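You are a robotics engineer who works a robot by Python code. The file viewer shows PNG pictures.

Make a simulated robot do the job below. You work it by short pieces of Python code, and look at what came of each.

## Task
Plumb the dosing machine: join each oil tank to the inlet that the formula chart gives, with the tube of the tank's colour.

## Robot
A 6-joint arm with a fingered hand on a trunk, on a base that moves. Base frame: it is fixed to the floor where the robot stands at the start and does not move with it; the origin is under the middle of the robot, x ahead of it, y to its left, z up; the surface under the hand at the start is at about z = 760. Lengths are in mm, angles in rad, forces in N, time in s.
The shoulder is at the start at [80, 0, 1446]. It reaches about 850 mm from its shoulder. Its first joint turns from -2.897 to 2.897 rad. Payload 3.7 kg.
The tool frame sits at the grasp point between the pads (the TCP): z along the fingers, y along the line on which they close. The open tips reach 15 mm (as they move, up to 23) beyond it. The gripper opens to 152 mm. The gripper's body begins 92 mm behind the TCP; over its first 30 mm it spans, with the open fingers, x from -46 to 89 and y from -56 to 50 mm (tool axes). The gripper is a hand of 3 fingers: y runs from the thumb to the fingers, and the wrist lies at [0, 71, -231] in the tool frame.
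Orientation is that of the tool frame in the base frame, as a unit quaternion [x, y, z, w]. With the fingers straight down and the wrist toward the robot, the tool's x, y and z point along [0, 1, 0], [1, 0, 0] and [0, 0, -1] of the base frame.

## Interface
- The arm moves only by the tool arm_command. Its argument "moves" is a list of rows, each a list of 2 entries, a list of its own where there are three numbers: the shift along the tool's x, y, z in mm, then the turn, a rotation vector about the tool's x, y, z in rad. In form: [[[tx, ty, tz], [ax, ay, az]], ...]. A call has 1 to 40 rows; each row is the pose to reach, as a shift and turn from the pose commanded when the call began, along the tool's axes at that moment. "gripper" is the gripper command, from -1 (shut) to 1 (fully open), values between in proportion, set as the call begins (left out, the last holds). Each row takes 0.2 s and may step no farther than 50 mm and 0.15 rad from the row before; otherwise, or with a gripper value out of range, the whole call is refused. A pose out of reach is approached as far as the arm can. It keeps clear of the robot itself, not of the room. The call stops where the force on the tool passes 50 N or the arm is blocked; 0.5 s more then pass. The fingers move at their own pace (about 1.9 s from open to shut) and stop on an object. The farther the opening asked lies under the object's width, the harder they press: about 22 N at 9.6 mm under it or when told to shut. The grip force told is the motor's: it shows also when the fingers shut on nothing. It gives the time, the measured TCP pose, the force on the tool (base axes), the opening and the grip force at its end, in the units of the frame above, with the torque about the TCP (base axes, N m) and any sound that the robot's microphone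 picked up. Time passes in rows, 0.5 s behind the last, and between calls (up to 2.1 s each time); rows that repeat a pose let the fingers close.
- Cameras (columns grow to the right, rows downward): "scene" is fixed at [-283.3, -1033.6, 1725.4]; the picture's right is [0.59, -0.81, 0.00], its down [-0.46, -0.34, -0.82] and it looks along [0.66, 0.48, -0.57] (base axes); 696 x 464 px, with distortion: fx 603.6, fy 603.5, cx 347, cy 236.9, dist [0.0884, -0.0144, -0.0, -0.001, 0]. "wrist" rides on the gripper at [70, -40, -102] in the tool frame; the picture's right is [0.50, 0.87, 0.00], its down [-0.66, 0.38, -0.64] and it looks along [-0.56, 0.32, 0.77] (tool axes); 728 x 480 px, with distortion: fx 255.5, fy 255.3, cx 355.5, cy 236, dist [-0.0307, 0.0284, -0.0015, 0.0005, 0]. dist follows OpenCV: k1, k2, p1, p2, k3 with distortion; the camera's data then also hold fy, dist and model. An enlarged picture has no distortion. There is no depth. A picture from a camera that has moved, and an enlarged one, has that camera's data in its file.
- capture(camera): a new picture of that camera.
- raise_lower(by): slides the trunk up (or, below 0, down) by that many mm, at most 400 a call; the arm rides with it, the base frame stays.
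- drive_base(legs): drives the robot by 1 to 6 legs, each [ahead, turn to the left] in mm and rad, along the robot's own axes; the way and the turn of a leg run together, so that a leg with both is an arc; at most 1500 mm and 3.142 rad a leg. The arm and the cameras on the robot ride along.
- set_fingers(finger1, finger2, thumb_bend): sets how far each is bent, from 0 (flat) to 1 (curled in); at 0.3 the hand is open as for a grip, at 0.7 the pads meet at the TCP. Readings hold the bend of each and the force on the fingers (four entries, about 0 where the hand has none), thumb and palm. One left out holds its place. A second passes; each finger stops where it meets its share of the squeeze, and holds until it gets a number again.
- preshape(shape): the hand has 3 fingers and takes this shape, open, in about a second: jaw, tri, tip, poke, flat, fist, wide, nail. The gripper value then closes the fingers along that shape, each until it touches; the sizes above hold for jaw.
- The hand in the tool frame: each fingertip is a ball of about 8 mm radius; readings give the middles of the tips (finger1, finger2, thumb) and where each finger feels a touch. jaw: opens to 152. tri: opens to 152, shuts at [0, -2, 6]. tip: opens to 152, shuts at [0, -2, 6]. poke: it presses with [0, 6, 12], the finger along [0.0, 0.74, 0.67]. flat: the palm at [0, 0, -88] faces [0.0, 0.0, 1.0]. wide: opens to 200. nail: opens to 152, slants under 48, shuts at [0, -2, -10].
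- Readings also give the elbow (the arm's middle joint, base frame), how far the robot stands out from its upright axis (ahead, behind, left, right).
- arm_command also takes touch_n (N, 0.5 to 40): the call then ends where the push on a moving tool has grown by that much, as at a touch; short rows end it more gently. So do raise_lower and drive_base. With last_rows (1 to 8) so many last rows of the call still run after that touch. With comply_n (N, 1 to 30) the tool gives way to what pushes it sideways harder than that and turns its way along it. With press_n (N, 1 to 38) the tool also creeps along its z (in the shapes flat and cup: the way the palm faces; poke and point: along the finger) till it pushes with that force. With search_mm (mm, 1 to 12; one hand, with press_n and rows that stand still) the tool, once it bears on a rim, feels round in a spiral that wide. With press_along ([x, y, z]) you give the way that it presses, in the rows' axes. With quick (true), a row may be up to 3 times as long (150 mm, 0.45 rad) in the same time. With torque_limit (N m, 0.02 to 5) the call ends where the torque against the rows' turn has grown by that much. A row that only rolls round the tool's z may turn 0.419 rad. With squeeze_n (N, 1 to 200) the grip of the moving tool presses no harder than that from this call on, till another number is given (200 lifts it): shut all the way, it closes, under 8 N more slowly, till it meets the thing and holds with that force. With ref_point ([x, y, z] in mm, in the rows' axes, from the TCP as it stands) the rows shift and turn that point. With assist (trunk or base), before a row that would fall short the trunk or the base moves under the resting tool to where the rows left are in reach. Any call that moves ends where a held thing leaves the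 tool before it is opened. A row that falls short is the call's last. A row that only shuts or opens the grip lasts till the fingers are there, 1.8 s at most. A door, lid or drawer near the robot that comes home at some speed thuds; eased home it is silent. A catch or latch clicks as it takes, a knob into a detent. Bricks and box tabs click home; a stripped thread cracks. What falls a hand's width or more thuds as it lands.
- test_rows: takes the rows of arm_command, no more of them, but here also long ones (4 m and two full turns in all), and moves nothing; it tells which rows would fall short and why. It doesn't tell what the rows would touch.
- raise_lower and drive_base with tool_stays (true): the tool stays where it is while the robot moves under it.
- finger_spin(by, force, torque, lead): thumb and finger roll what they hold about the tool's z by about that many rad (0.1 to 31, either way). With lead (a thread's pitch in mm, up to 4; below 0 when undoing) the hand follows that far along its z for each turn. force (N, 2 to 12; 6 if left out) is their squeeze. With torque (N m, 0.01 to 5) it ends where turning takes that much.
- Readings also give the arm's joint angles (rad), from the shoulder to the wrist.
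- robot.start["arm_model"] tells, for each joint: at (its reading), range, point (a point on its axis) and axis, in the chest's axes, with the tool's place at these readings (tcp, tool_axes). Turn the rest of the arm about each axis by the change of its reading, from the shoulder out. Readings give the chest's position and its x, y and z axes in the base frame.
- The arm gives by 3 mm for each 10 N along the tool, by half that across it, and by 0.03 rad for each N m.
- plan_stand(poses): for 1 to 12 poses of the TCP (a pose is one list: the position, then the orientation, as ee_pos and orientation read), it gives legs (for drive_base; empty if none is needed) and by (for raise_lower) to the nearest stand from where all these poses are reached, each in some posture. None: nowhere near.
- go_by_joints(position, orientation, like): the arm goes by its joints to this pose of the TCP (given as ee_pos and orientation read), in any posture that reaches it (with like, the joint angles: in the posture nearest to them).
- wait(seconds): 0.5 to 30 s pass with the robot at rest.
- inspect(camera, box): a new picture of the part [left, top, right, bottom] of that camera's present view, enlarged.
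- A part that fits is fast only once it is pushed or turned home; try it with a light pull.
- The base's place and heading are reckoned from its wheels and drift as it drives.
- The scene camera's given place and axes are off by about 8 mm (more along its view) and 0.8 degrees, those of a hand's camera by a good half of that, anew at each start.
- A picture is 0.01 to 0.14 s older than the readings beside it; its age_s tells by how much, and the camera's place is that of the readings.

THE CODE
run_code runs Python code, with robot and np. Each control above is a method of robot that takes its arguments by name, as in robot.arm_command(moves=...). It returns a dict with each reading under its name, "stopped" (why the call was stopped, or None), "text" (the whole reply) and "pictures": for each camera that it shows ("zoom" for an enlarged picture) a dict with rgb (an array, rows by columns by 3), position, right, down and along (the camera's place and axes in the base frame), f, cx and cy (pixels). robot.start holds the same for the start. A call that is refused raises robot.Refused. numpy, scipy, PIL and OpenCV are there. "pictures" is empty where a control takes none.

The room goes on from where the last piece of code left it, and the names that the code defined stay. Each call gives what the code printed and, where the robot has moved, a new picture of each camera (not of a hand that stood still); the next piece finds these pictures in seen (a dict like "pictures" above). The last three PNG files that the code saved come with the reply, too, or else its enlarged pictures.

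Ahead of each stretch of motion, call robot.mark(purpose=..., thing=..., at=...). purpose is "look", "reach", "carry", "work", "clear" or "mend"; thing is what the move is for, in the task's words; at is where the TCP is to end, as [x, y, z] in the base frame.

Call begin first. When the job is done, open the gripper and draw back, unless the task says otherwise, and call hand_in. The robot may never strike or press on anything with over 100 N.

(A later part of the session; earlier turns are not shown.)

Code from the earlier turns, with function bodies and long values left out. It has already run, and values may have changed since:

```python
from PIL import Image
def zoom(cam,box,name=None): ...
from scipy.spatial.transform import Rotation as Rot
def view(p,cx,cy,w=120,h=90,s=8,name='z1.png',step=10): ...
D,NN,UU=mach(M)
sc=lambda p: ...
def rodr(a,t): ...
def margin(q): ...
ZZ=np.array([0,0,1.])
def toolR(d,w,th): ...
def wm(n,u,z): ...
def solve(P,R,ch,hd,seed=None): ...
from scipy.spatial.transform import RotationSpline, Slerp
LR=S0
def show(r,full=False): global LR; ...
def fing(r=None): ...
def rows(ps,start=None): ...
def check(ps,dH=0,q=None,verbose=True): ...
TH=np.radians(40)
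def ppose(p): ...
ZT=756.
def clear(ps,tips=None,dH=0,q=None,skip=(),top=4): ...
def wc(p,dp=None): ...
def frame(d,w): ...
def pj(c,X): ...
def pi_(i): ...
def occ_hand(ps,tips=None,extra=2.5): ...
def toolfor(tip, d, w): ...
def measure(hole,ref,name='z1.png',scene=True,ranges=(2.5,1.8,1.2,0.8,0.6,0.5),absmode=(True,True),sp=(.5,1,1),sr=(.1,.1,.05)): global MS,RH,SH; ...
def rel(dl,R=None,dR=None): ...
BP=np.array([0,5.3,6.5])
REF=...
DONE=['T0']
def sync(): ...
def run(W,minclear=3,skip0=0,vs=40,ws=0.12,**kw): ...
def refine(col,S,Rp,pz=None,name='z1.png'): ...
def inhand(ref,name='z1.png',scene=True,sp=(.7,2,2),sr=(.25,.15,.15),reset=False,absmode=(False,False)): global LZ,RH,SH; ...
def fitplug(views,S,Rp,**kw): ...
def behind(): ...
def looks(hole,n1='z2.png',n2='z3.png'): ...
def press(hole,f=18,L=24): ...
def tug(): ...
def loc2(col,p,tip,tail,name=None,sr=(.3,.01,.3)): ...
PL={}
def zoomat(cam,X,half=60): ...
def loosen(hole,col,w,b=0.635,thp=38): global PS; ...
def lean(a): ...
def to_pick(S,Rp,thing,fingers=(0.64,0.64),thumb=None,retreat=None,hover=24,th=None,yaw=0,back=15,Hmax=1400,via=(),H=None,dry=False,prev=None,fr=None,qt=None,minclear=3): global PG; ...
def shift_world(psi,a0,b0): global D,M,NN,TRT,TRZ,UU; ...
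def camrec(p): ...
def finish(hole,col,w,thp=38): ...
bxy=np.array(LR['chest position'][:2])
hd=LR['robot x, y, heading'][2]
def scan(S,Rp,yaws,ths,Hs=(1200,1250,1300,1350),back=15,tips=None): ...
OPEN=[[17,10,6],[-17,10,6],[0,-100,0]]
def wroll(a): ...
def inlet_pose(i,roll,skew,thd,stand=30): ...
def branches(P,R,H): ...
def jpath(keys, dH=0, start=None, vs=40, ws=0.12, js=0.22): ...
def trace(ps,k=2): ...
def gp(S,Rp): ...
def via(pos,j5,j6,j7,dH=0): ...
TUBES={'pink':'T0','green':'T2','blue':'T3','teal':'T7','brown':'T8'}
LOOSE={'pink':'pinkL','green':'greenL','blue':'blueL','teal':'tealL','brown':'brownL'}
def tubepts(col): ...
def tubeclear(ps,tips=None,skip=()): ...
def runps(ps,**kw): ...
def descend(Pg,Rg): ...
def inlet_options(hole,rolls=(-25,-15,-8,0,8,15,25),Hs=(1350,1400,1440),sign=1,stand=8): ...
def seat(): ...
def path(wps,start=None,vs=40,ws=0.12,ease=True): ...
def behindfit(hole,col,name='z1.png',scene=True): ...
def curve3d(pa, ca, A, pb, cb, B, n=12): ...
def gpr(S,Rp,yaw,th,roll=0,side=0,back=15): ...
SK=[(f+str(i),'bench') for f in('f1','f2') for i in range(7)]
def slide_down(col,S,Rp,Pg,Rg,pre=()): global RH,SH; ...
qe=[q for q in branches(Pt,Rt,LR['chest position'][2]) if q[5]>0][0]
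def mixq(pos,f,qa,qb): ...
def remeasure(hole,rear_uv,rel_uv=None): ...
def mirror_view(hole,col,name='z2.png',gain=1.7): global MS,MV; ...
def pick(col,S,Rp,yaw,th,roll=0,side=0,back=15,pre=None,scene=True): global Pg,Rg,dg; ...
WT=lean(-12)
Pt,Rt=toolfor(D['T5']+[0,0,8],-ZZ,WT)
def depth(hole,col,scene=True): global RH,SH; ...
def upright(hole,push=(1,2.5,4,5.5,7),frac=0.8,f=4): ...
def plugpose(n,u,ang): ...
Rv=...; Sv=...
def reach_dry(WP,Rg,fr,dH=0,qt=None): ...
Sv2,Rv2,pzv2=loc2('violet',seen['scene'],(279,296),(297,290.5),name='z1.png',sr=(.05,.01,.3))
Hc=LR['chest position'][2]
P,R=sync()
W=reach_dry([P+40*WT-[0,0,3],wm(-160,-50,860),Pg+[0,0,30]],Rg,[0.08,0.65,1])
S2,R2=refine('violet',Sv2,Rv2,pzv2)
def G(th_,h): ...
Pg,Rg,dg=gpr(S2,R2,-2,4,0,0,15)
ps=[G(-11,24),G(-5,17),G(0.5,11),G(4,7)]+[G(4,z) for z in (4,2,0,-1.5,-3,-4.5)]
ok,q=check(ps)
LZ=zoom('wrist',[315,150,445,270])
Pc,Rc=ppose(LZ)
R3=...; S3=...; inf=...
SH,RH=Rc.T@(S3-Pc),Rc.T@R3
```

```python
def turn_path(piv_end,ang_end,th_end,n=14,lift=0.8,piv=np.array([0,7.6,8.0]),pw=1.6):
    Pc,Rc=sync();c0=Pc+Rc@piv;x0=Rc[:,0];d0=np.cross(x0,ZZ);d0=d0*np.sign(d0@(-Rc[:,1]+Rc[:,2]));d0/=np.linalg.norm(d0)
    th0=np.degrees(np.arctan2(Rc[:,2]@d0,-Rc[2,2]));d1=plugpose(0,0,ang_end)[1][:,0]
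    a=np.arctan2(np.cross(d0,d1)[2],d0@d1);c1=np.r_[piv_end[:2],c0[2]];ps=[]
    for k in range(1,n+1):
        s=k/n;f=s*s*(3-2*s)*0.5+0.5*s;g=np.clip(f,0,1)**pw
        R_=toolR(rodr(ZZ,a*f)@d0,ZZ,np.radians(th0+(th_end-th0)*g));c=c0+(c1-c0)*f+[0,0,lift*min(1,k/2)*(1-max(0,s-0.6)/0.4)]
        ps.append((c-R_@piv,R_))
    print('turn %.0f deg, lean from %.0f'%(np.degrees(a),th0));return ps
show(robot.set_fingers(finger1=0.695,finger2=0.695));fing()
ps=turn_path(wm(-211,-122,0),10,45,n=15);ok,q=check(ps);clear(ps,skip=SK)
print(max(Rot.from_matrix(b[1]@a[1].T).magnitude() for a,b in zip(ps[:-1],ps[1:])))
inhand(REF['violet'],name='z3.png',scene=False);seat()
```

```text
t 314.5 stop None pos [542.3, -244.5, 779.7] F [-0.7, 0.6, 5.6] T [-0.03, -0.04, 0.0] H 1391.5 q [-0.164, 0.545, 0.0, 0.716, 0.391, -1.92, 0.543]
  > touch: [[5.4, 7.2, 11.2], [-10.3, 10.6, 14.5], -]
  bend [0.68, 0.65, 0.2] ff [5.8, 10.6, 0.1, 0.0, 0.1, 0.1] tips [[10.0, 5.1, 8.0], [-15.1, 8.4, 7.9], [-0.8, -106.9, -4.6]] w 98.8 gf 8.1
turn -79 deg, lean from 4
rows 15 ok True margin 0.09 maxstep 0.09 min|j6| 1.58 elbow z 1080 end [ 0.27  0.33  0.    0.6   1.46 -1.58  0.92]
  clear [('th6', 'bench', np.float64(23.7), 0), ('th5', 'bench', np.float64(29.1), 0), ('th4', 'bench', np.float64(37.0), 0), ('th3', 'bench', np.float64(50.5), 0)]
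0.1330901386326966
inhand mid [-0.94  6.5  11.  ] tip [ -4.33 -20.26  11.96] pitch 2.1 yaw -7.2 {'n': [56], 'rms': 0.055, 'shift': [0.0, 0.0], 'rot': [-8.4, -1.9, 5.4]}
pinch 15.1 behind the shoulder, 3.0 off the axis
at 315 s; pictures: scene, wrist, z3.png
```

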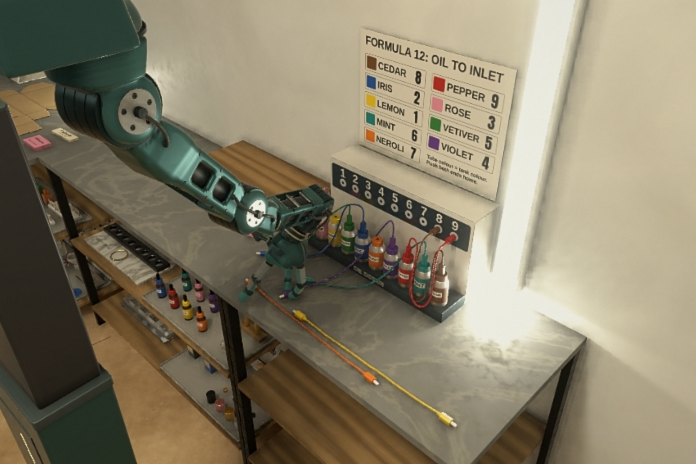

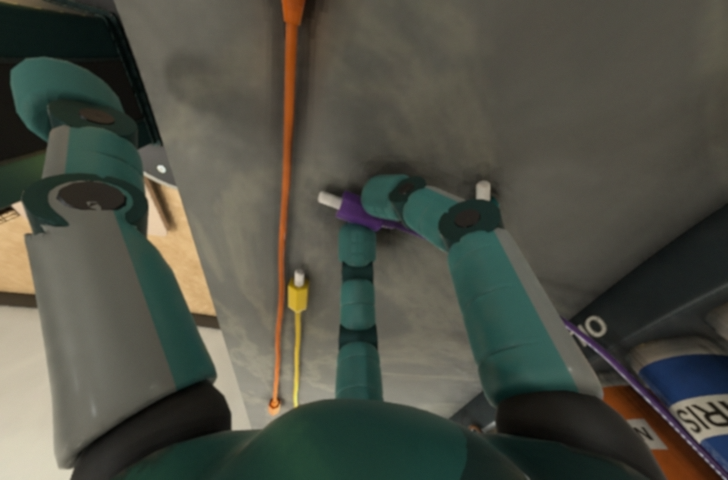

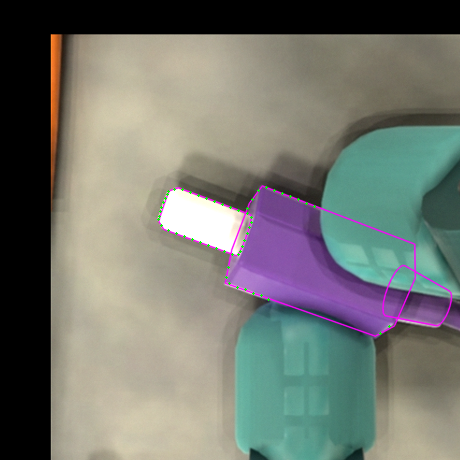

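```python
ps=turn_path(wm(-211,-122,0),12,45,n=15,lift=1.0)
ps=[(p+[0,0,1.5],r) for p,r in ps];ok,q=check(ps);assert ok
robot.mark(purpose='work',thing='violet tube free plug (turn it for the grip)',at=ps[-1][0].tolist())
runps(ps);fing()
RH=frame([-0.08,-np.cos(TH),np.sin(TH)],[0,-np.sin(TH),-np.cos(TH)]);SH=np.array([-1,8.5,11.5])+15*RH[:,0]
inhand(REF['violet'],name='z3.png',scene=False,sr=(.3,.3,.2));seat()
zoom('wrist',[300,140,450,260],'z2.png');f=zoomat('scene',LR['ee_pos'],58);Image.fromarray(f['rgb']).save('z1.png')
```

```text
turn -81 deg, lean from 4
rows 15 ok True margin 0.08 maxstep 0.09 min|j6| 1.56 elbow z 1074 end [ 0.27  0.28  0.    0.69  1.48 -1.56  0.97]
t 317.9 stop None pos [543.7, -227.0, 781.3] F [0.7, -1.6, 2.8] T [0.01, -0.01, -0.01] H 1391.4 q [0.265, 0.286, 0.0, 0.667, 1.48, -1.557, 0.956]
  > touch: [[8.0, 10.6, 10.0], [-7.3, 8.9, 10.8], -]
  bend [0.65, 0.66, 0.2] ff [3.5, 1.9, 0.0, 0.0, 0.0, 0.0] tips [[13.0, 8.3, 8.3], [-11.9, 7.0, 8.0], [-0.8, -106.9, -4.6]] w 100.9 gf 2.2
inhand mid [ 1.55  8.76 11.76] tip [ -3.43 -10.13  30.4 ] pitch 44.6 yaw -10.6 {'n': [45], 'rms': 0.053, 'shift': [0.0, -0.0], 'rot': [0.3, 4.6, 6.1]}
pinch 16.5 behind the shoulder, 3.4 off the axis
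at 318 s; pictures: scene, wrist, z3.png, z2.png, z1.png
```

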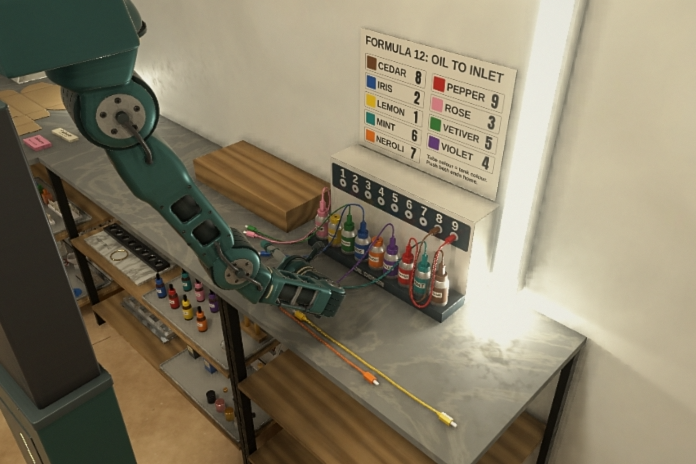

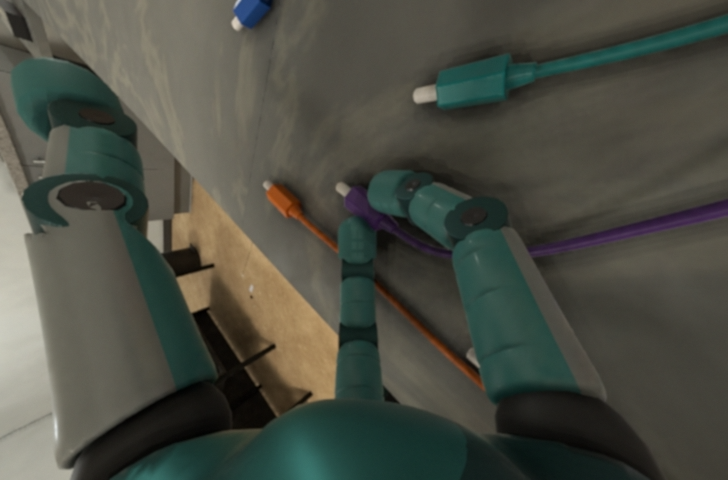

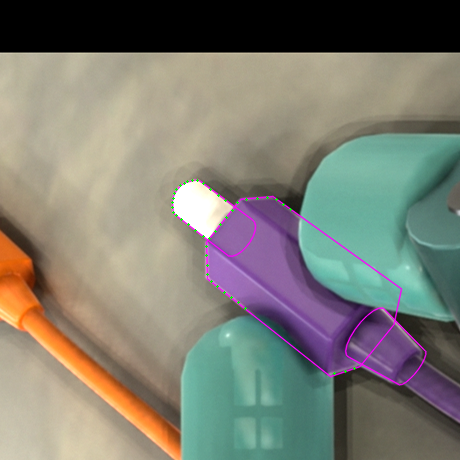

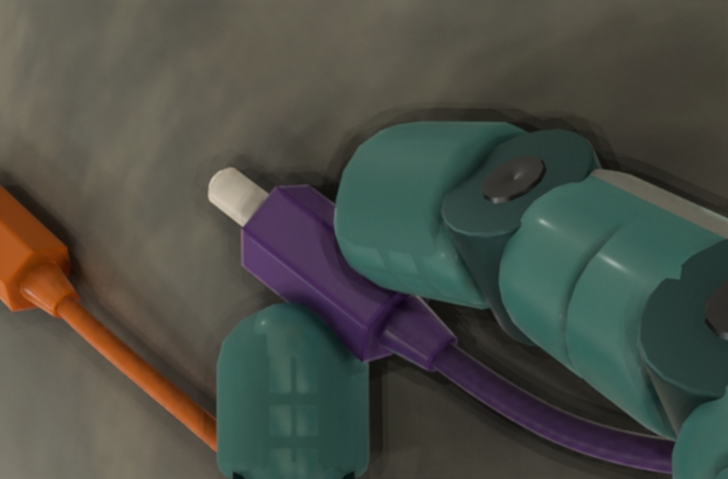

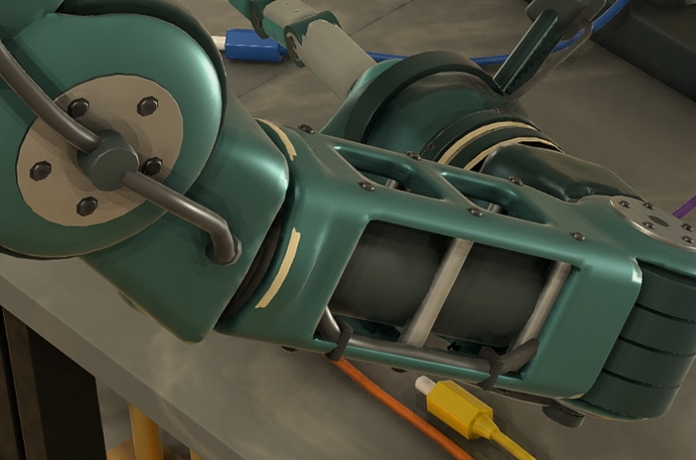

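```python
show(robot.set_fingers(finger1=0.8,finger2=0.8));fing()
inhand(REF['violet'],name='z3.png',scene=False);seat()
inlet_options('I3',rolls=(-15,-8,0,8),Hs=(LR['chest position'][2],),sign=1)
```

```text
t 318.7 stop None pos [543.2, -224.5, 781.2] F [1.3, -0.6, 3.1] T [-0.01, -0.04, 0.01] H 1391.4 q [0.264, 0.29, 0.0, 0.661, 1.478, -1.559, 0.951]
  > touch: [[6.4, 8.8, 8.6], [-6.4, 8.6, 8.9], -]
  bend [0.66, 0.68, 0.2] ff [9.8, 7.7, 0.0, 0.1, 0.1, 0.0] tips [[12.0, 6.7, 8.3], [-11.3, 5.8, 7.3], [-0.8, -106.9, -4.6]] w 100.3 gf 8.8
inhand mid [ 0.69  8.68 12.42] tip [ -3.34 -10.49  31.  ] pitch 44.1 yaw -8.6 {'n': [42], 'rms': 0.049, 'shift': [-0.0, 0.0], 'rot': [1.6, -0.5, -2.0]}
pinch 16.4 behind the shoulder, 5.0 off the axis
1391.4 -15 m0.48 [-0.28  0.3   0.    1.32  1.81  0.48  1.08] thumb over top 22 n 96
1391.4 -8 m0.51 [-0.24  0.29  0.    1.37  1.95  0.45  1.06] thumb over top 23 n 96
1391.4 0 m0.54 [-0.19  0.27  0.    1.41  2.11  0.42  1.04] thumb over top 23 n 96
1391.4 8 m0.57 [-0.15  0.26  0.    1.44  2.28  0.39  1.01] thumb over top 20 n 96
at 319 s; pictures: scene, wrist, z3.png
```

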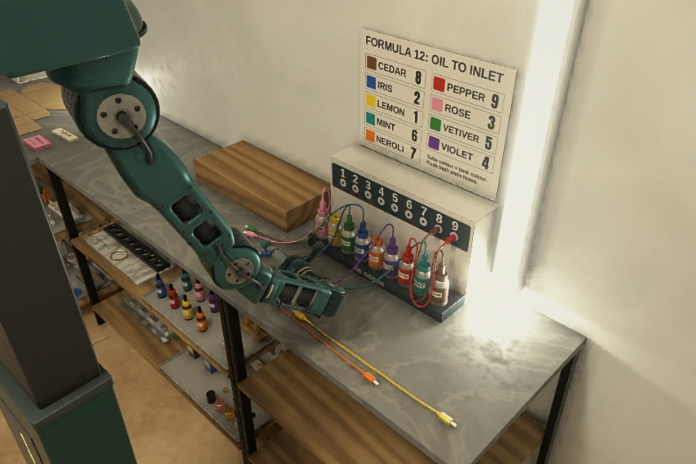

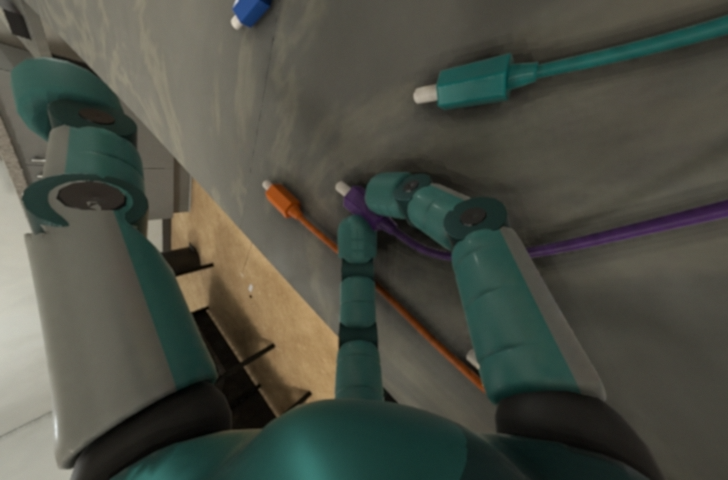

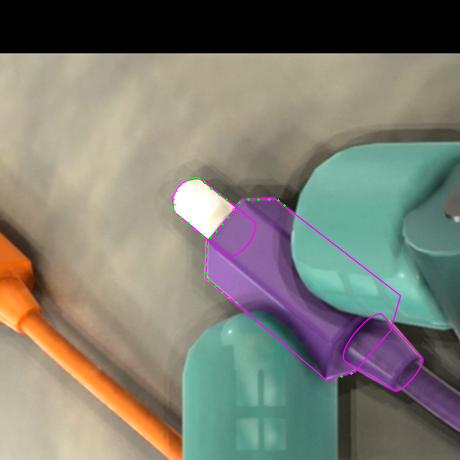

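```python
def inlet_path(hole,roll,mids,branch=1,lift=40,stand=8,js=0.17):
    global WT,Pt,Rt,qe
    WT=wroll(roll);Pt,Rt=toolfor(D[hole]-stand*NN,NN,WT);P,R=sync();qs_=np.array(LR['joint angles']);Hc=LR['chest position'][2]
    qe=[q for q in branches(Pt,Rt,Hc) if q[5]*branch>0][0]
    keys=([mixq(P+[0,0,lift],0.04,qs_,qe)] if lift else [])+[mixq(wm(n_,u_,ZT+h_),f,qs_,qe) for n_,u_,h_,f in mids]+[mixq(Pt-42*NN+[0,0,26],0.93,qs_,qe),(Pt-9*NN+[0,0,5],Rt,qe),(Pt,Rt,qe)]
    ps,qs=jpath(keys,js=js);trace(ps,1);c=clear(ps[2:],top=5)
    Rn=toolR(NN,WT,np.radians(42));Pn=D[hole]-38*NN-Rn@BP
    print('press pose',end=' ');check([(Pt+(Pn-Pt)*s,Slerp([0,1],Rot.from_matrix([Rt,Rn]))(s).as_matrix()) for s in (0.25,0.5,0.75,1)]+[(Pn+12*NN,Rn)],q=qe)
    print(robot.test_rows(moves=rows(ps))['text'].split('\n')[0]);return ps
ps=inlet_path('I3',-10,[(-165,-105,150,0.42)])
```

```text
jpath rows 19 margin 0.45 end [-0.25  0.3   0.    1.35  1.9   0.45  1.08]
[[-213, -122, 24], [-213, -122, 33], [-213, -122, 45], [-213, -121, 61], [-206, -123, 81], [-196, -123, 102], [-186, -121, 122], [-177, -116, 140], [-168, -108, 150], [-155, -97, 151], [-137, -85, 155], [-115, -74, 164], [-92, -64, 175], [-68, -57, 188], [-45, -51, 201], [-23, -48, 214], [-1, -46, 210], [16, -48, 193], [23, -48, 190], [23, -48, 190]]
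  clear [('f25', 'bench', np.float64(23.5), 0), ('f24', 'bench', np.float64(24.3), 0), ('th5', 'mach', np.float64(24.3), 16), ('th6', 'mach', np.float64(25.0), 16), ('f26', 'bench', np.float64(25.3), 0)]
press pose rows 5 ok True margin 0.44 maxstep 0.16 min|j6| 0.31 elbow z 1073 end [-0.17  0.31  0.    1.34  2.4   0.31  0.57]
every row is in reach
at 319 s; pictures: scene, wrist
```

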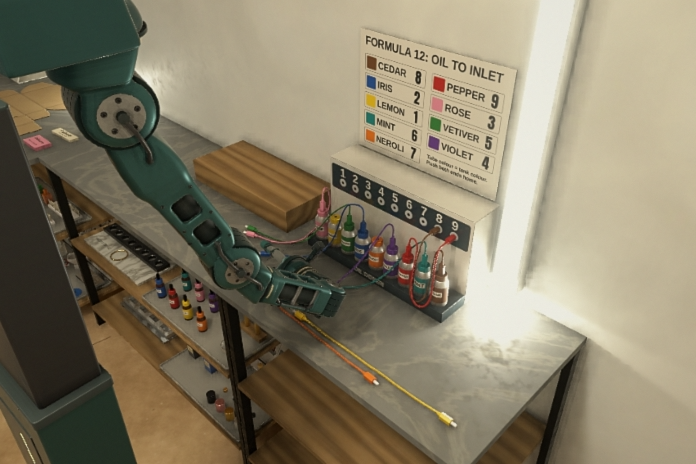

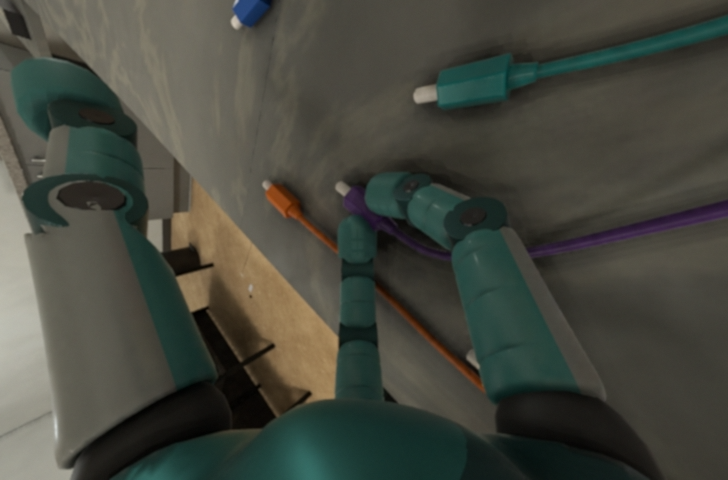

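```python
ps=inlet_path('I3',-10,[(-165,-105,165,0.42),(-85,-62,215,0.72)])
robot.mark(purpose='carry',thing='violet tube plug to inlet 4',at=Pt.tolist())
runps(ps);fing()
off=measure('I3',REF['violet'])
```

```text
jpath rows 19 margin 0.45 end [-0.25  0.3   0.    1.35  1.9   0.45  1.08]
[[-213, -122, 24], [-213, -122, 33], [-213, -122, 45], [-213, -121, 62], [-206, -123, 84], [-196, -123, 106], [-187, -121, 130], [-178, -116, 150], [-168, -108, 164], [-155, -97, 168], [-134, -86, 179], [-112, -74, 194], [-91, -65, 211], [-70, -56, 222], [-48, -51, 221], [-24, -48, 217], [-1, -47, 208], [16, -48, 193], [23, -48, 190], [23, -48, 190]]
  clear [('f25', 'bench', np.float64(23.6), 0), ('f24', 'bench', np.float64(24.3), 0), ('th5', 'mach', np.float64(24.3), 16), ('th6', 'mach', np.float64(25.0), 16), ('f26', 'bench', np.float64(25.3), 0)]
press pose rows 5 ok True margin 0.44 maxstep 0.16 min|j6| 0.31 elbow z 1073 end [-0.17  0.31  0.    1.34  2.4   0.31  0.57]
every row is in reach
t 322.9 stop None pos [765.6, -331.7, 950.3] F [-0.5, 0.3, -0.3] T [0.0, -0.02, 0.04] H 1391.4 q [-0.26, 0.3, 0.0, 1.342, 1.89, 0.459, 1.086]
  > touch: [[6.8, 9.8, 9.2], [-4.4, 8.7, 9.4], -]
  bend [0.66, 0.68, 0.2] ff [6.2, 6.3, 0.0, 0.0, 0.1, 0.0] tips [[12.0, 6.7, 8.3], [-10.0, 6.8, 6.0], [-0.8, -106.9, -4.6]] w 100.3 gf 6.7
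inhand tip [ -2.13 -11.88  31.91] pitch 39.6 yaw -5.3 {'n': [31, 33], 'rms': 0.052, 'shift': [-0.0, 0.0, 1.0, 1.88], 'rot': [2.7, -4.6, -3.0]} hole w 0.78 r 3.47 s 0.78 r 3.33
  hole-tip (n,u,z) wrist+pose [ 5.5   2.81 -0.83]
  hole-tip (n,u,z) two views  [ 5.84  2.63 -1.44] skew [0.1, 0.1] [0.1, 0.1]
  plug dir (n,u,z) [0.99 0.04 0.09] pose [ 764.97 -331.55  949.56] [765.6, -331.7, 950.3]
at 323 s; pictures: scene, wrist, z1.png
```

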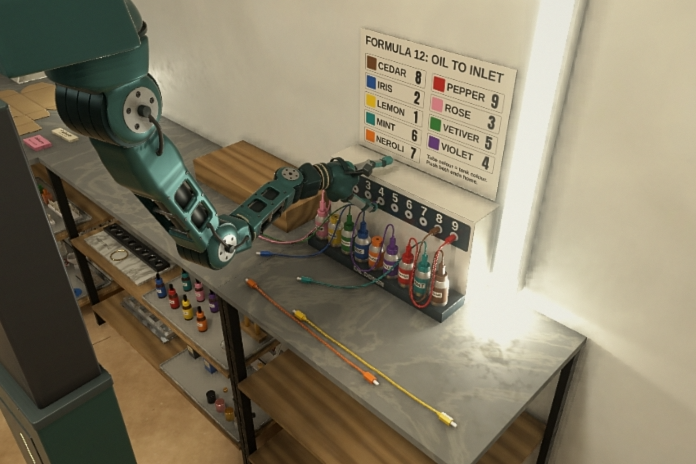

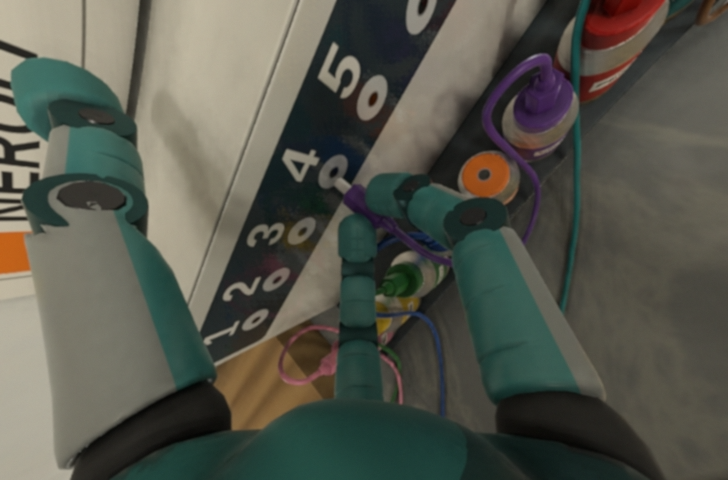

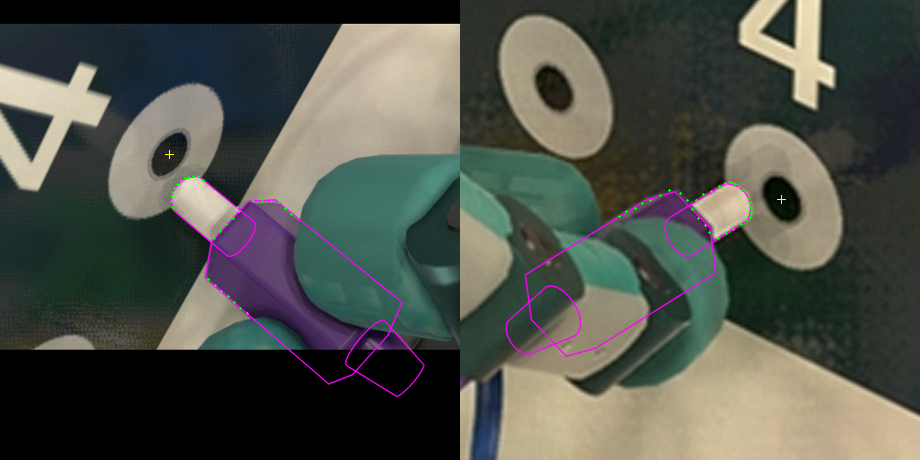

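```python
def line_up(hole,off,thing,gap=2.8,frac=0.85):
    ax=-ZZ if hole[0]=='T' else NN;Pc,Rc=MS['P'],MS['R'];tipl=SH+12*RH[:,0];tip=Pc+Rc@tipl;rv=np.cross(Rc@RH[:,0],ax)*frac
    mv=off-ax*min(gap,off@ax);ps=[]
    for s in (0.6,1):
        R_=Rot.from_rotvec(rv*s).as_matrix()@Rc;ps.append((tip+mv*s-R_@tipl,R_))
    robot.mark(purpose='work',thing=thing,at=(Pc+off+7*ax).tolist())
    ok,q=check(ps,verbose=False);assert ok;show(robot.arm_command(moves=rows(ps,start=(Pc,Rc))))
def go_in(hole,off,f=3.5):
    ax=-ZZ if hole[0]=='T' else NN;lat=off-ax*(off@ax);gap=off@ax
    dl=[lat+ax*max(0,gap-2.2)]+[lat+ax*(gap+s) for s in (-1,0.3,1.6,3,4.5,6,7.5,9,10.5)]
    show(robot.arm_command(moves=rel(dl),touch_n=f));fing()
    f1=zoom('wrist',[300,140,450,260],'z1.png');f2=zoomat('scene',D[hole],58)
    Pc,Rc=ppose(f1);print('moved',(Pc-MS['P'])@ax-gap,'deep by the arm')
    uv=pj(sc(f2),D[hole]).astype(int);view(f2,uv[0],uv[1]-20,150,130,4,'z2.png',step=1000)
line_up('I3',off,'violet tube plug into inlet 4')
off=measure('I3',REF['violet'])
```

```text
t 323.9 stop None pos [769.2, -336.7, 950.2] F [-0.2, 0.9, 0.6] T [0.0, 0.04, -0.01] H 1390.3 q [-0.223, 0.321, 0.0, 1.37, 2.203, 0.452, 0.768]
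  > touch: [[7.4, 8.6, 8.9], [-5.1, 8.6, 8.3], -]
inhand tip [ -2.04 -11.96  31.96] pitch 39.0 yaw -4.9 {'n': [42, 29], 'rms': 0.04, 'shift': [-0.0, 0.0, 1.01, 1.77], 'rot': [0.7, -0.7, -0.4]} hole w 0.69 r 3.47 s 0.53 r 3.39
  hole-tip (n,u,z) wrist+pose [ 1.9  -0.15  1.2 ]
  hole-tip (n,u,z) two views  [ 2.71 -0.62 -0.46] skew [0.3, 0.3] [0.3, 0.3]
  plug dir (n,u,z) [1.   0.01 0.03] pose [ 769.49 -335.86  950.23] [769.2, -336.7, 950.2]
at 324 s; pictures: scene, wrist, z1.png
```

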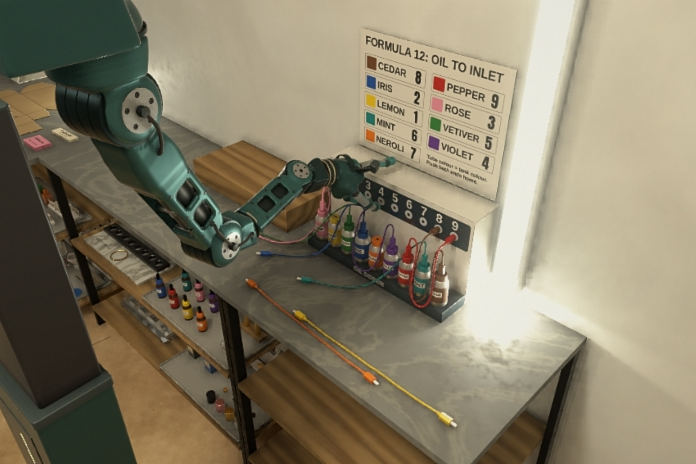

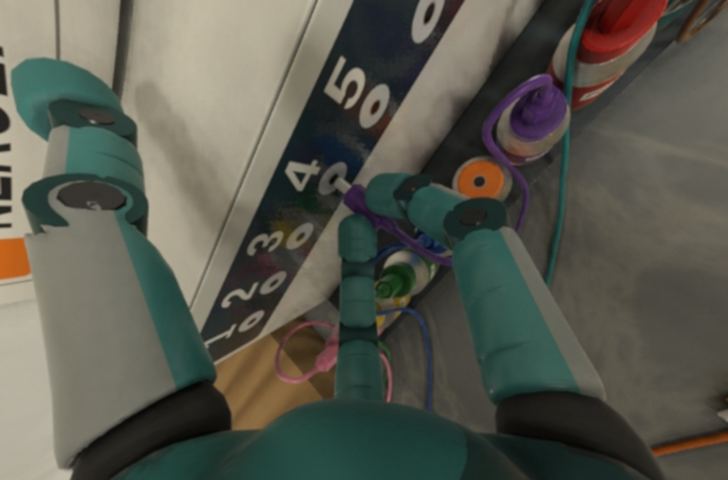

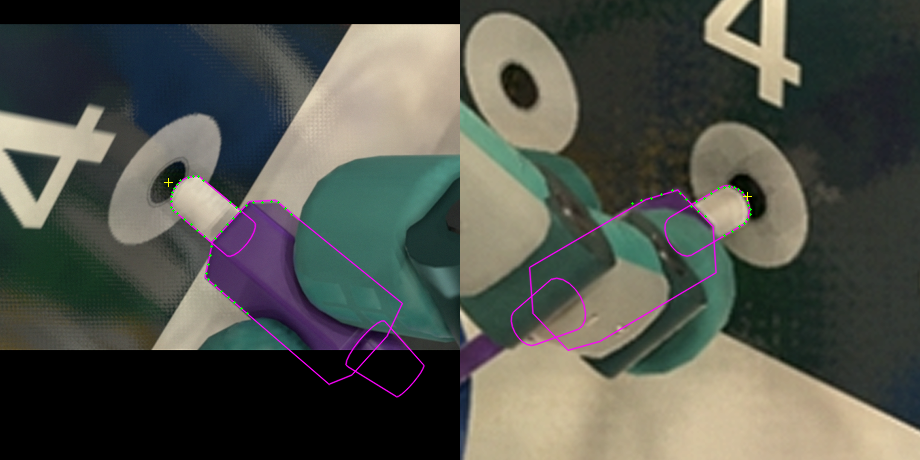

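```python
go_in('I3',2.7*NN-0.4*UU-0.2*ZZ,f=4)
```

```text
t 326.3 stop stopped in row 10: the force on the tool changed by as much as was asked; the commanded pose now lies on the row's line, as far along as the tool got pos [776.9, -336.5, 949.6] F [1.2, -0.3, 0.5] T [0.0, -0.03, 0.0] H 1390.3 q [-0.223, 0.349, 0.0, 1.325, 2.173, 0.442, 0.801]
  > touch: [[6.0, 7.9, 9.5], [-4.2, 8.0, 10.9], -]
  bend [0.67, 0.68, 0.2] ff [5.9, 7.0, 0.0, 0.1, 0.1, 0.0] tips [[11.2, 6.8, 7.0], [-10.0, 6.8, 6.0], [-0.8, -106.9, -4.6]] w 99.8 gf 6.5
moved 5.556111802825405 deep by the arm
at 326 s; pictures: scene, wrist, z1.png, z2.png
```

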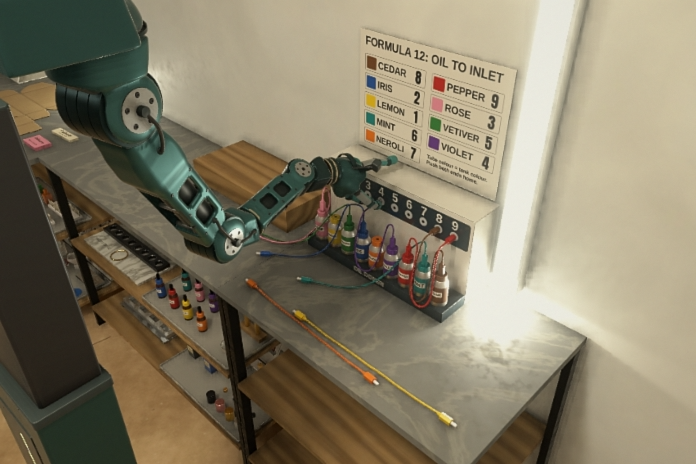

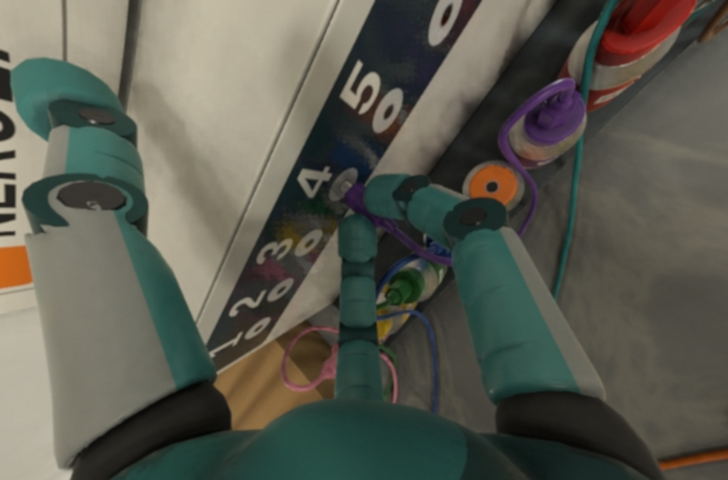

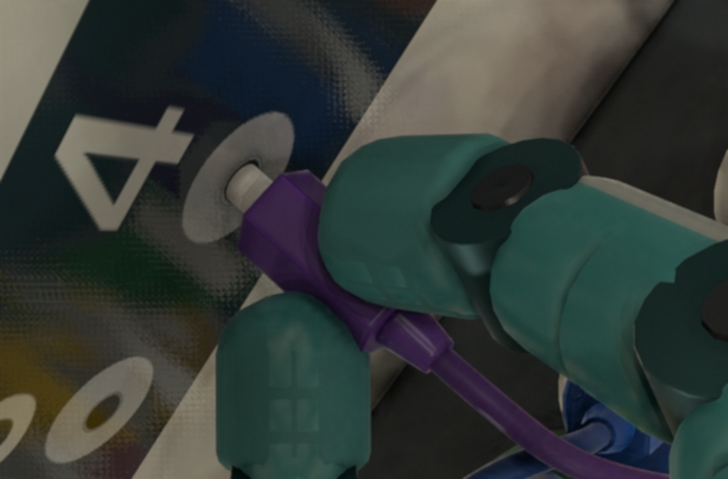

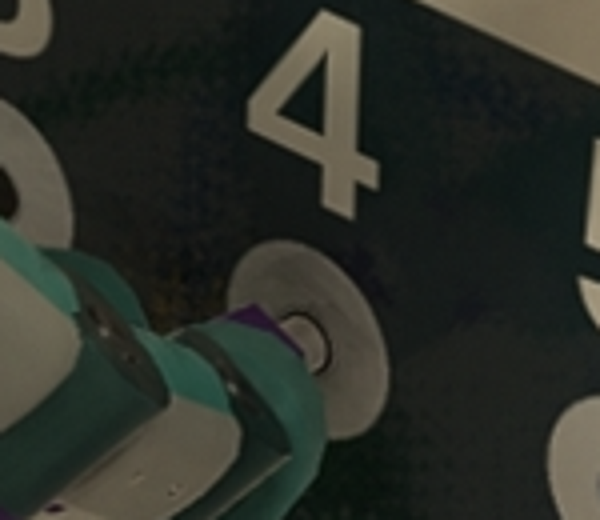

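```python
def to_shoulder(hole,col,thp=42):
    ax=-ZZ if hole[0]=='T' else NN
    if loosen(hole,col,WT,thp=thp):
        PS['Pn']=PS['Pn']+(1.0*NN-0.5*ZZ if hole[0]=='I' else -0.7*ZZ)
        ps=path([(PS['Pn'],PS['Rn'])],start=(PS['P'],PS['R']),vs=12,ws=0.08,ease=False);ok,q=check(ps);clear(ps+[(PS['Pn']+12*ax,PS['Rn'])])
        assert ok
        behind();looks(hole);return True
    looks(hole)
to_shoulder('I3','violet')
```

```text
t 327.3 stop None pos [776.7, -336.6, 949.9] F [0.9, 0.2, 0.9] T [0.0, 0.01, -0.03] H 1390.3 q [-0.223, 0.349, 0.0, 1.326, 2.176, 0.443, 0.798]
shoulder-hole [-5.6   0.65 -1.91] moved in hand [0.33 0.35 0.84] dir [1.   0.03 0.05] {'n': [51], 'rms': 0.057, 'shift': [-0.0, 0.0], 'rot': [-1.2, -1.2, -0.9]}
rows 2 ok True margin 0.45 maxstep 0.13 min|j6| 0.32 elbow z 1072 end [-0.17  0.28  0.    1.39  2.41  0.32  0.56]
  clear [('th5', 'mach', np.float64(10.7), 1), ('th6', 'mach', np.float64(10.9), 1), ('th4', 'mach', np.float64(13.1), 1), ('f25', 'plugT3', np.float64(16.6), 1)]
t 328.3 stop None pos [761.7, -337.8, 939.3] F [0.2, -0.3, -0.5] T [0.06, 0.01, 0.01] H 1390.3 q [-0.173, 0.274, 0.0, 1.395, 2.414, 0.314, 0.553]
t 329.5 stop None pos [762.0, -337.9, 939.1] F [0.6, -0.8, 0.0] T [-0.01, 0.04, -0.01] H 1390.3 q [-0.173, 0.276, 0.0, 1.391, 2.41, 0.314, 0.559]
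  > touch: [[5.7, -0.5, 9.1], [-5.1, -1.2, 9.0], -]
  bend [0.72, 0.72, 0.2] ff [3.5, 2.5, 0.1, 0.1, 0.1, 0.0] tips [[6.9, 3.7, 1.2], [-5.9, 4.1, -0.3], [-0.8, -106.9, -4.6]] w 96.2 gf 3.5
at 330 s; pictures: scene, wrist, z1.png, z2.png, z3.png
```

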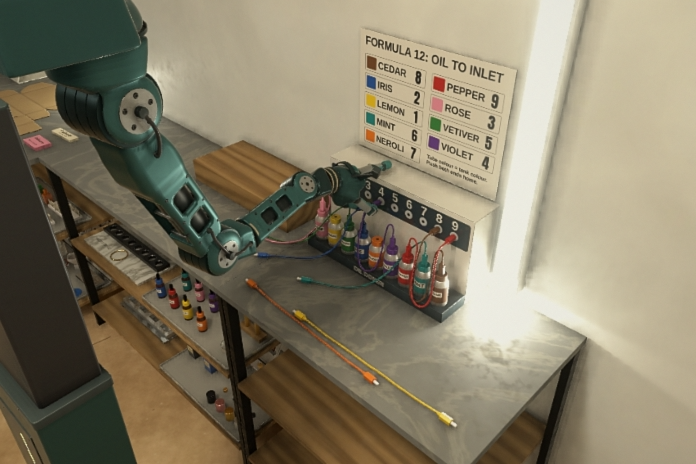

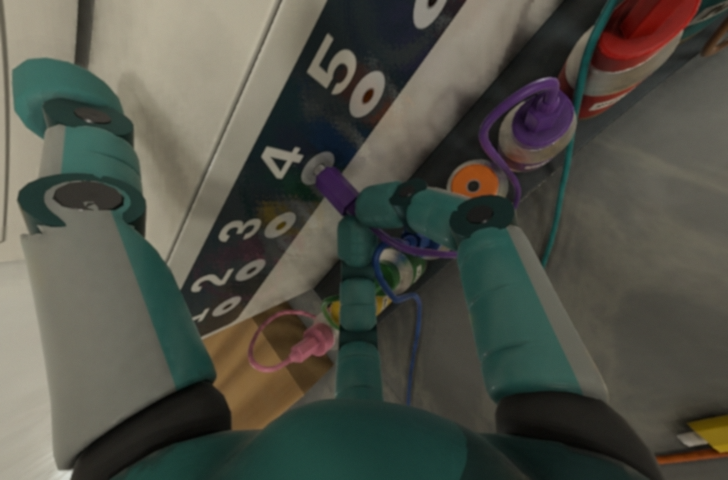

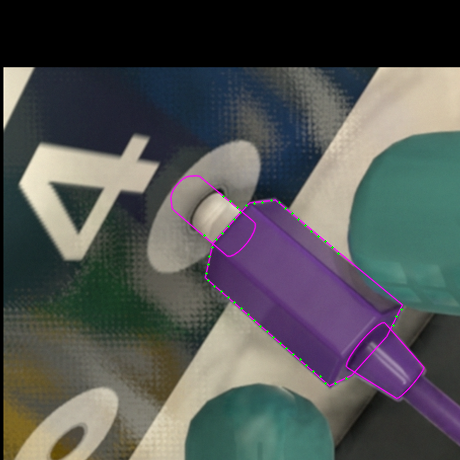

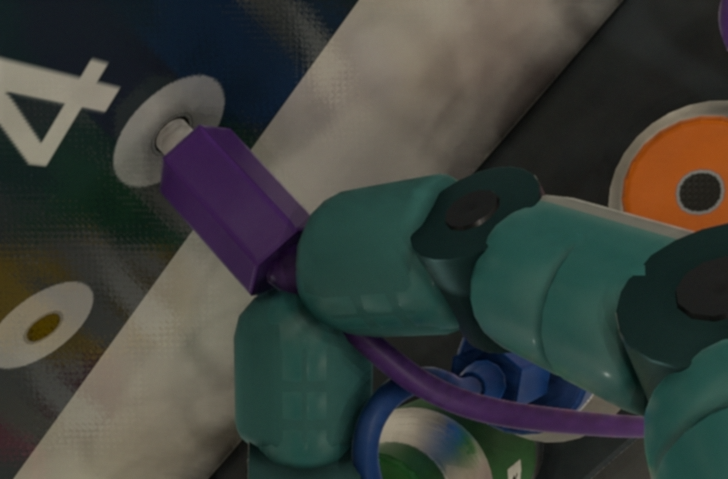

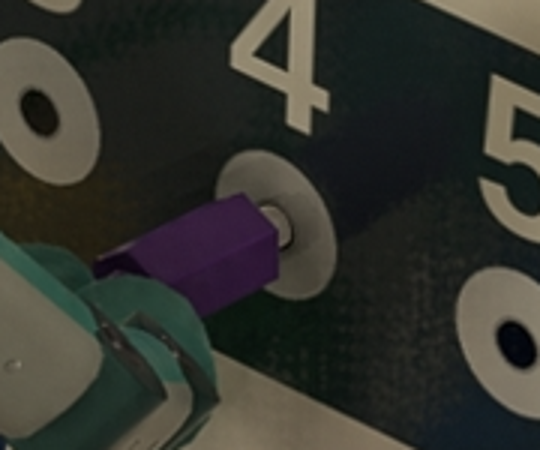

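```python
def home(hole,col):
    if press(hole):
        fing();tug();DONE.append(hole)
        if hole[0]=='I': LOOSE.pop(col,None)
        else: TUBES[col]=hole
    looks(hole);print(DONE)
home('I3','violet')
pz0=zoom('scene',[220,205,400,325],'z1.png')
```

```text
t 332.3 stop stopped in row 9: the force on the tool changed by as much as was asked; the commanded pose now lies on the row's line, as far along as the tool got pos [772.8, -339.2, 934.7] F [-5.3, 0.8, -0.1] T [0.05, 0.04, 0.0] H 1390.9 q [-0.171, 0.314, 0.0, 1.323, 2.374, 0.304, 0.6]
  > touch: [[4.3, 0.4, 7.8], [-4.0, 0.1, 7.3], -]
  > heard: snap
went 8.8
  bend [0.72, 0.72, 0.31] ff [6.7, 4.5, 0.1, 0.0, 0.0, 0.1] tips [[7.1, 4.0, 0.1], [-6.4, 3.4, -1.2], [0.1, -104.9, -5.1]] w 94.9 gf 5.2
t 333.2 stop None pos [767.4, -337.8, 936.5] F [6.6, -2.4, 0.0] T [-0.04, -0.01, -0.03] H 1391.7 q [-0.173, 0.29, 0.0, 1.365, 2.396, 0.311, 0.576]
['T0', 'T2', 'T3', 'T7', 'T8', 'I7', 'T6', 'I8', 'T5', 'I3']
at 333 s; pictures: scene, wrist, z2.png, z3.png, z1.png
```

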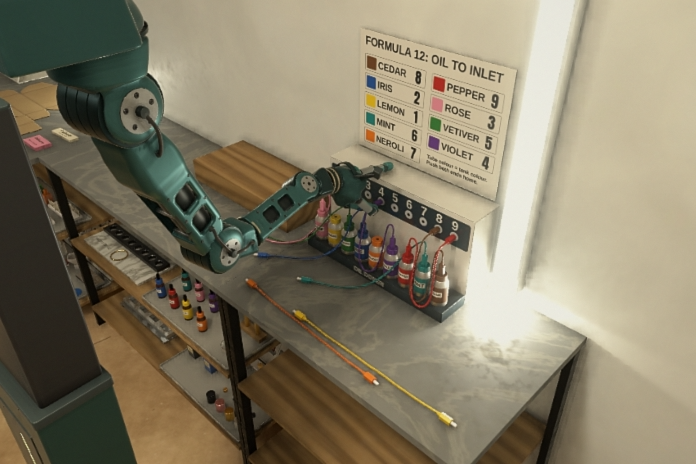

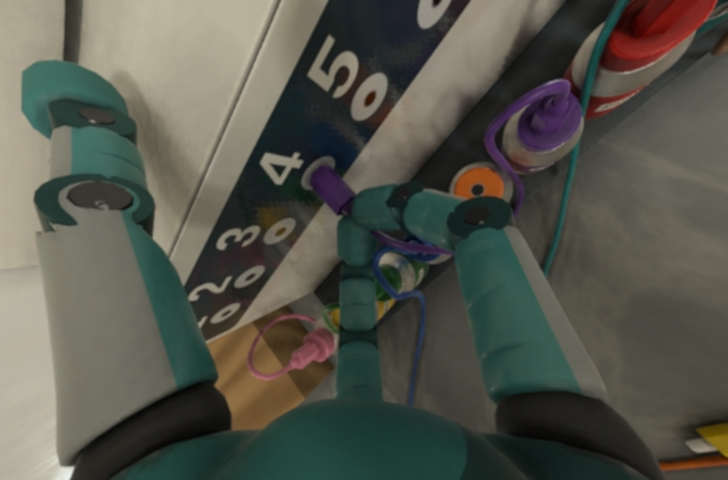

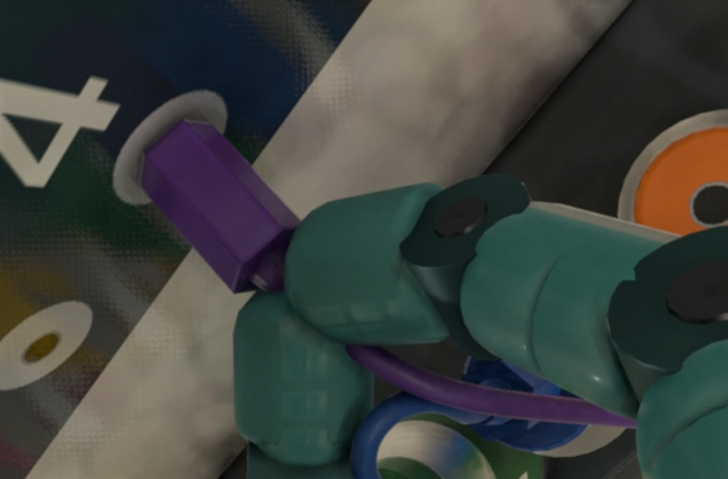

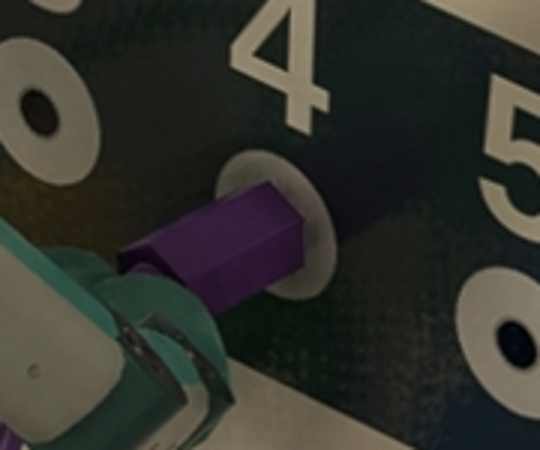

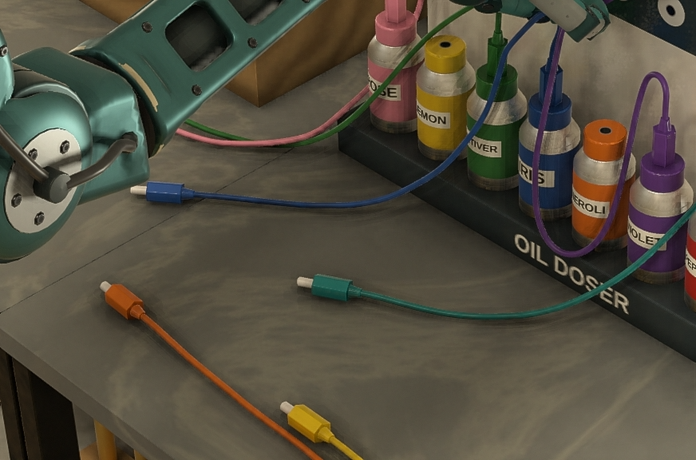

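```python
St,Rt_,pzt=loc2('teal',pz0,(297,281),(360,292),name='z1.png',sr=(.04,.01,.3));PL['tealL']=(St,Rt_,pzt)
scan(St,Rt_,(-8,-12,-16),(34,42),Hs=(1220,1250,1270,1290),tips=OPEN)
def sethand(pitch,yaw):
    global SH,RH
    p,y=np.radians(pitch),np.radians(yaw);RH=frame([np.sin(y),-np.cos(p)*np.cos(y),np.sin(p)*np.cos(y)],[0,-np.sin(p),-np.cos(p)]);SH=np.array([0.2,8.8,12.6])+15*RH[:,0]
for yw in (0,-8):
    sethand(40,yw);print('I5 yaw',yw);inlet_options('I5',rolls=(-25,-15,0,15,25),Hs=(1400,1440,1470),sign=1)
```

```text
teal S [ 605.39 -238.39  766.51] m [-148.53 -118.89  766.51] dir n,u -0.441 -0.897 {'n': [79], 'rms': 0.086, 'shift': [-0.0, -0.0], 'rot': [3.9, -0.1, -2.5]}
-8 34 ['1220 m0.00 j4 1.0', '1250 m0.05 j4 0.8', '1270 m0.09 j4 0.6', '1290 m0.18 j4 0.3']  clear [('wrist', 'plugT5', np.float64(27.8), 0), ('wrist', 'plugT6', np.float64(28.4), 0)]
-8 42 ['1220 m-0.01 j4 0.7', '1250 m0.07 j4 0.3', '--', '--']  clear [('wrist', 'plugT6', np.float64(15.2), 0), ('wrist', 'caps', np.float64(16.1), 0)]
-12 34 ['1220 m0.05 j4 1.1', '1250 m0.09 j4 0.9', '1270 m0.12 j4 0.8', '1290 m0.17 j4 0.6']  clear [('cam', 'caps', np.float64(34.2), 0), ('cam', 'plugT2', np.float64(35.5), 0)]
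-12 42 ['1220 m0.03 j4 0.8', '1250 m0.07 j4 0.6', '--', '--']  clear [('cam', 'caps', np.float64(28.4), 0), ('wrist', 'caps', np.float64(28.8), 0)]
-16 34 ['1220 m0.09 j4 1.1', '1250 m0.13 j4 1.0', '1270 m0.16 j4 0.9', '1290 m0.20 j4 0.7']  clear [('cam', 'caps', np.float64(34.5), 0), ('cam', 'plugT2', np.float64(35.9), 0)]
-16 42 ['1220 m0.07 j4 1.0', '1250 m0.10 j4 0.8', '1270 m0.14 j4 0.6', '--']  clear [('cam', 'caps', np.float64(29.9), 0), ('cam', 'plugT2', np.float64(33.7), 0)]
I5 yaw 0
1400 -25 m0.23 [-0.05  0.27  0.    1.38  2.64  0.28  0.07] thumb over top 8 n 103
1400 0 m0.17 [ 0.11  0.27  0.    1.43  0.31 -0.33  2.83] thumb over top 16 n 103
1400 15 m0.31 [ 0.21  0.29  0.    1.39  0.71 -0.37  2.69] thumb over top 13 n 103
1400 25 m0.40 [ 0.27  0.31  0.    1.33  0.96 -0.4   2.6 ] thumb over top 8 n 103
1440 -25 m0.73 [-0.05  0.29  0.    1.21  2.13  0.16  0.59] thumb over top 8 n 103
1440 0 m0.43 [ 0.11  0.28  0.    1.27  0.56 -0.18  2.57] thumb over top 16 n 103
1440 15 m0.72 [ 0.21  0.31  0.    1.21  1.1  -0.27  2.28] thumb over top 13 n 103
1440 25 m0.83 [ 0.27  0.33  0.    1.14  1.37 -0.33  2.17] thumb over top 8 n 103
1470 -25 m0.82 [-0.05  0.32  0.    1.04  1.21  0.14  1.52] thumb over top 8 n 103
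1470 -15 m0.92 [0.02 0.31 0.   1.1  1.58 0.04 1.3 ] thumb over top 13 n 103
1470 0 m1.06 [ 0.11  0.31  0.    1.11  1.3  -0.1   1.82] thumb over top 16 n 103
1470 15 m1.02 [ 0.21  0.33  0.    1.05  1.61 -0.24  1.76] thumb over top 13 n 103
1470 25 m0.93 [ 0.27  0.37  0.    0.97  1.78 -0.33  1.74] thumb over top 8 n 103
I5 yaw -8
1400 -25 m0.61 [-0.11  0.29  0.    1.31  1.96  0.35  0.76] thumb over top 13 n 102
1400 -15 m0.57 [-0.05  0.28  0.    1.38  2.3   0.33  0.59] thumb over top 16 n 102
1440 -25 m0.63 [-0.11  0.32  0.    1.12  1.48  0.33  1.27] thumb over top 13 n 102
1440 -15 m0.71 [-0.05  0.3   0.    1.2   1.82  0.25  1.09] thumb over top 16 n 102
1440 0 m0.35 [0.04 0.29 0.   1.26 2.51 0.19 0.64] thumb over top 16 n 102
1470 -25 m0.59 [-0.11  0.36  0.    0.93  1.09  0.37  1.68] thumb over top 13 n 102
1470 -15 m0.70 [-0.05  0.33  0.    1.04  1.29  0.26  1.63] thumb over top 16 n 102
1470 0 m0.84 [0.04 0.31 0.   1.11 1.8  0.12 1.36] thumb over top 16 n 102
1470 25 m0.67 [ 0.2   0.34  0.    1.06  1.23 -0.14  2.33] thumb over top 4 n 102
at 333 s; pictures: z1.png
```

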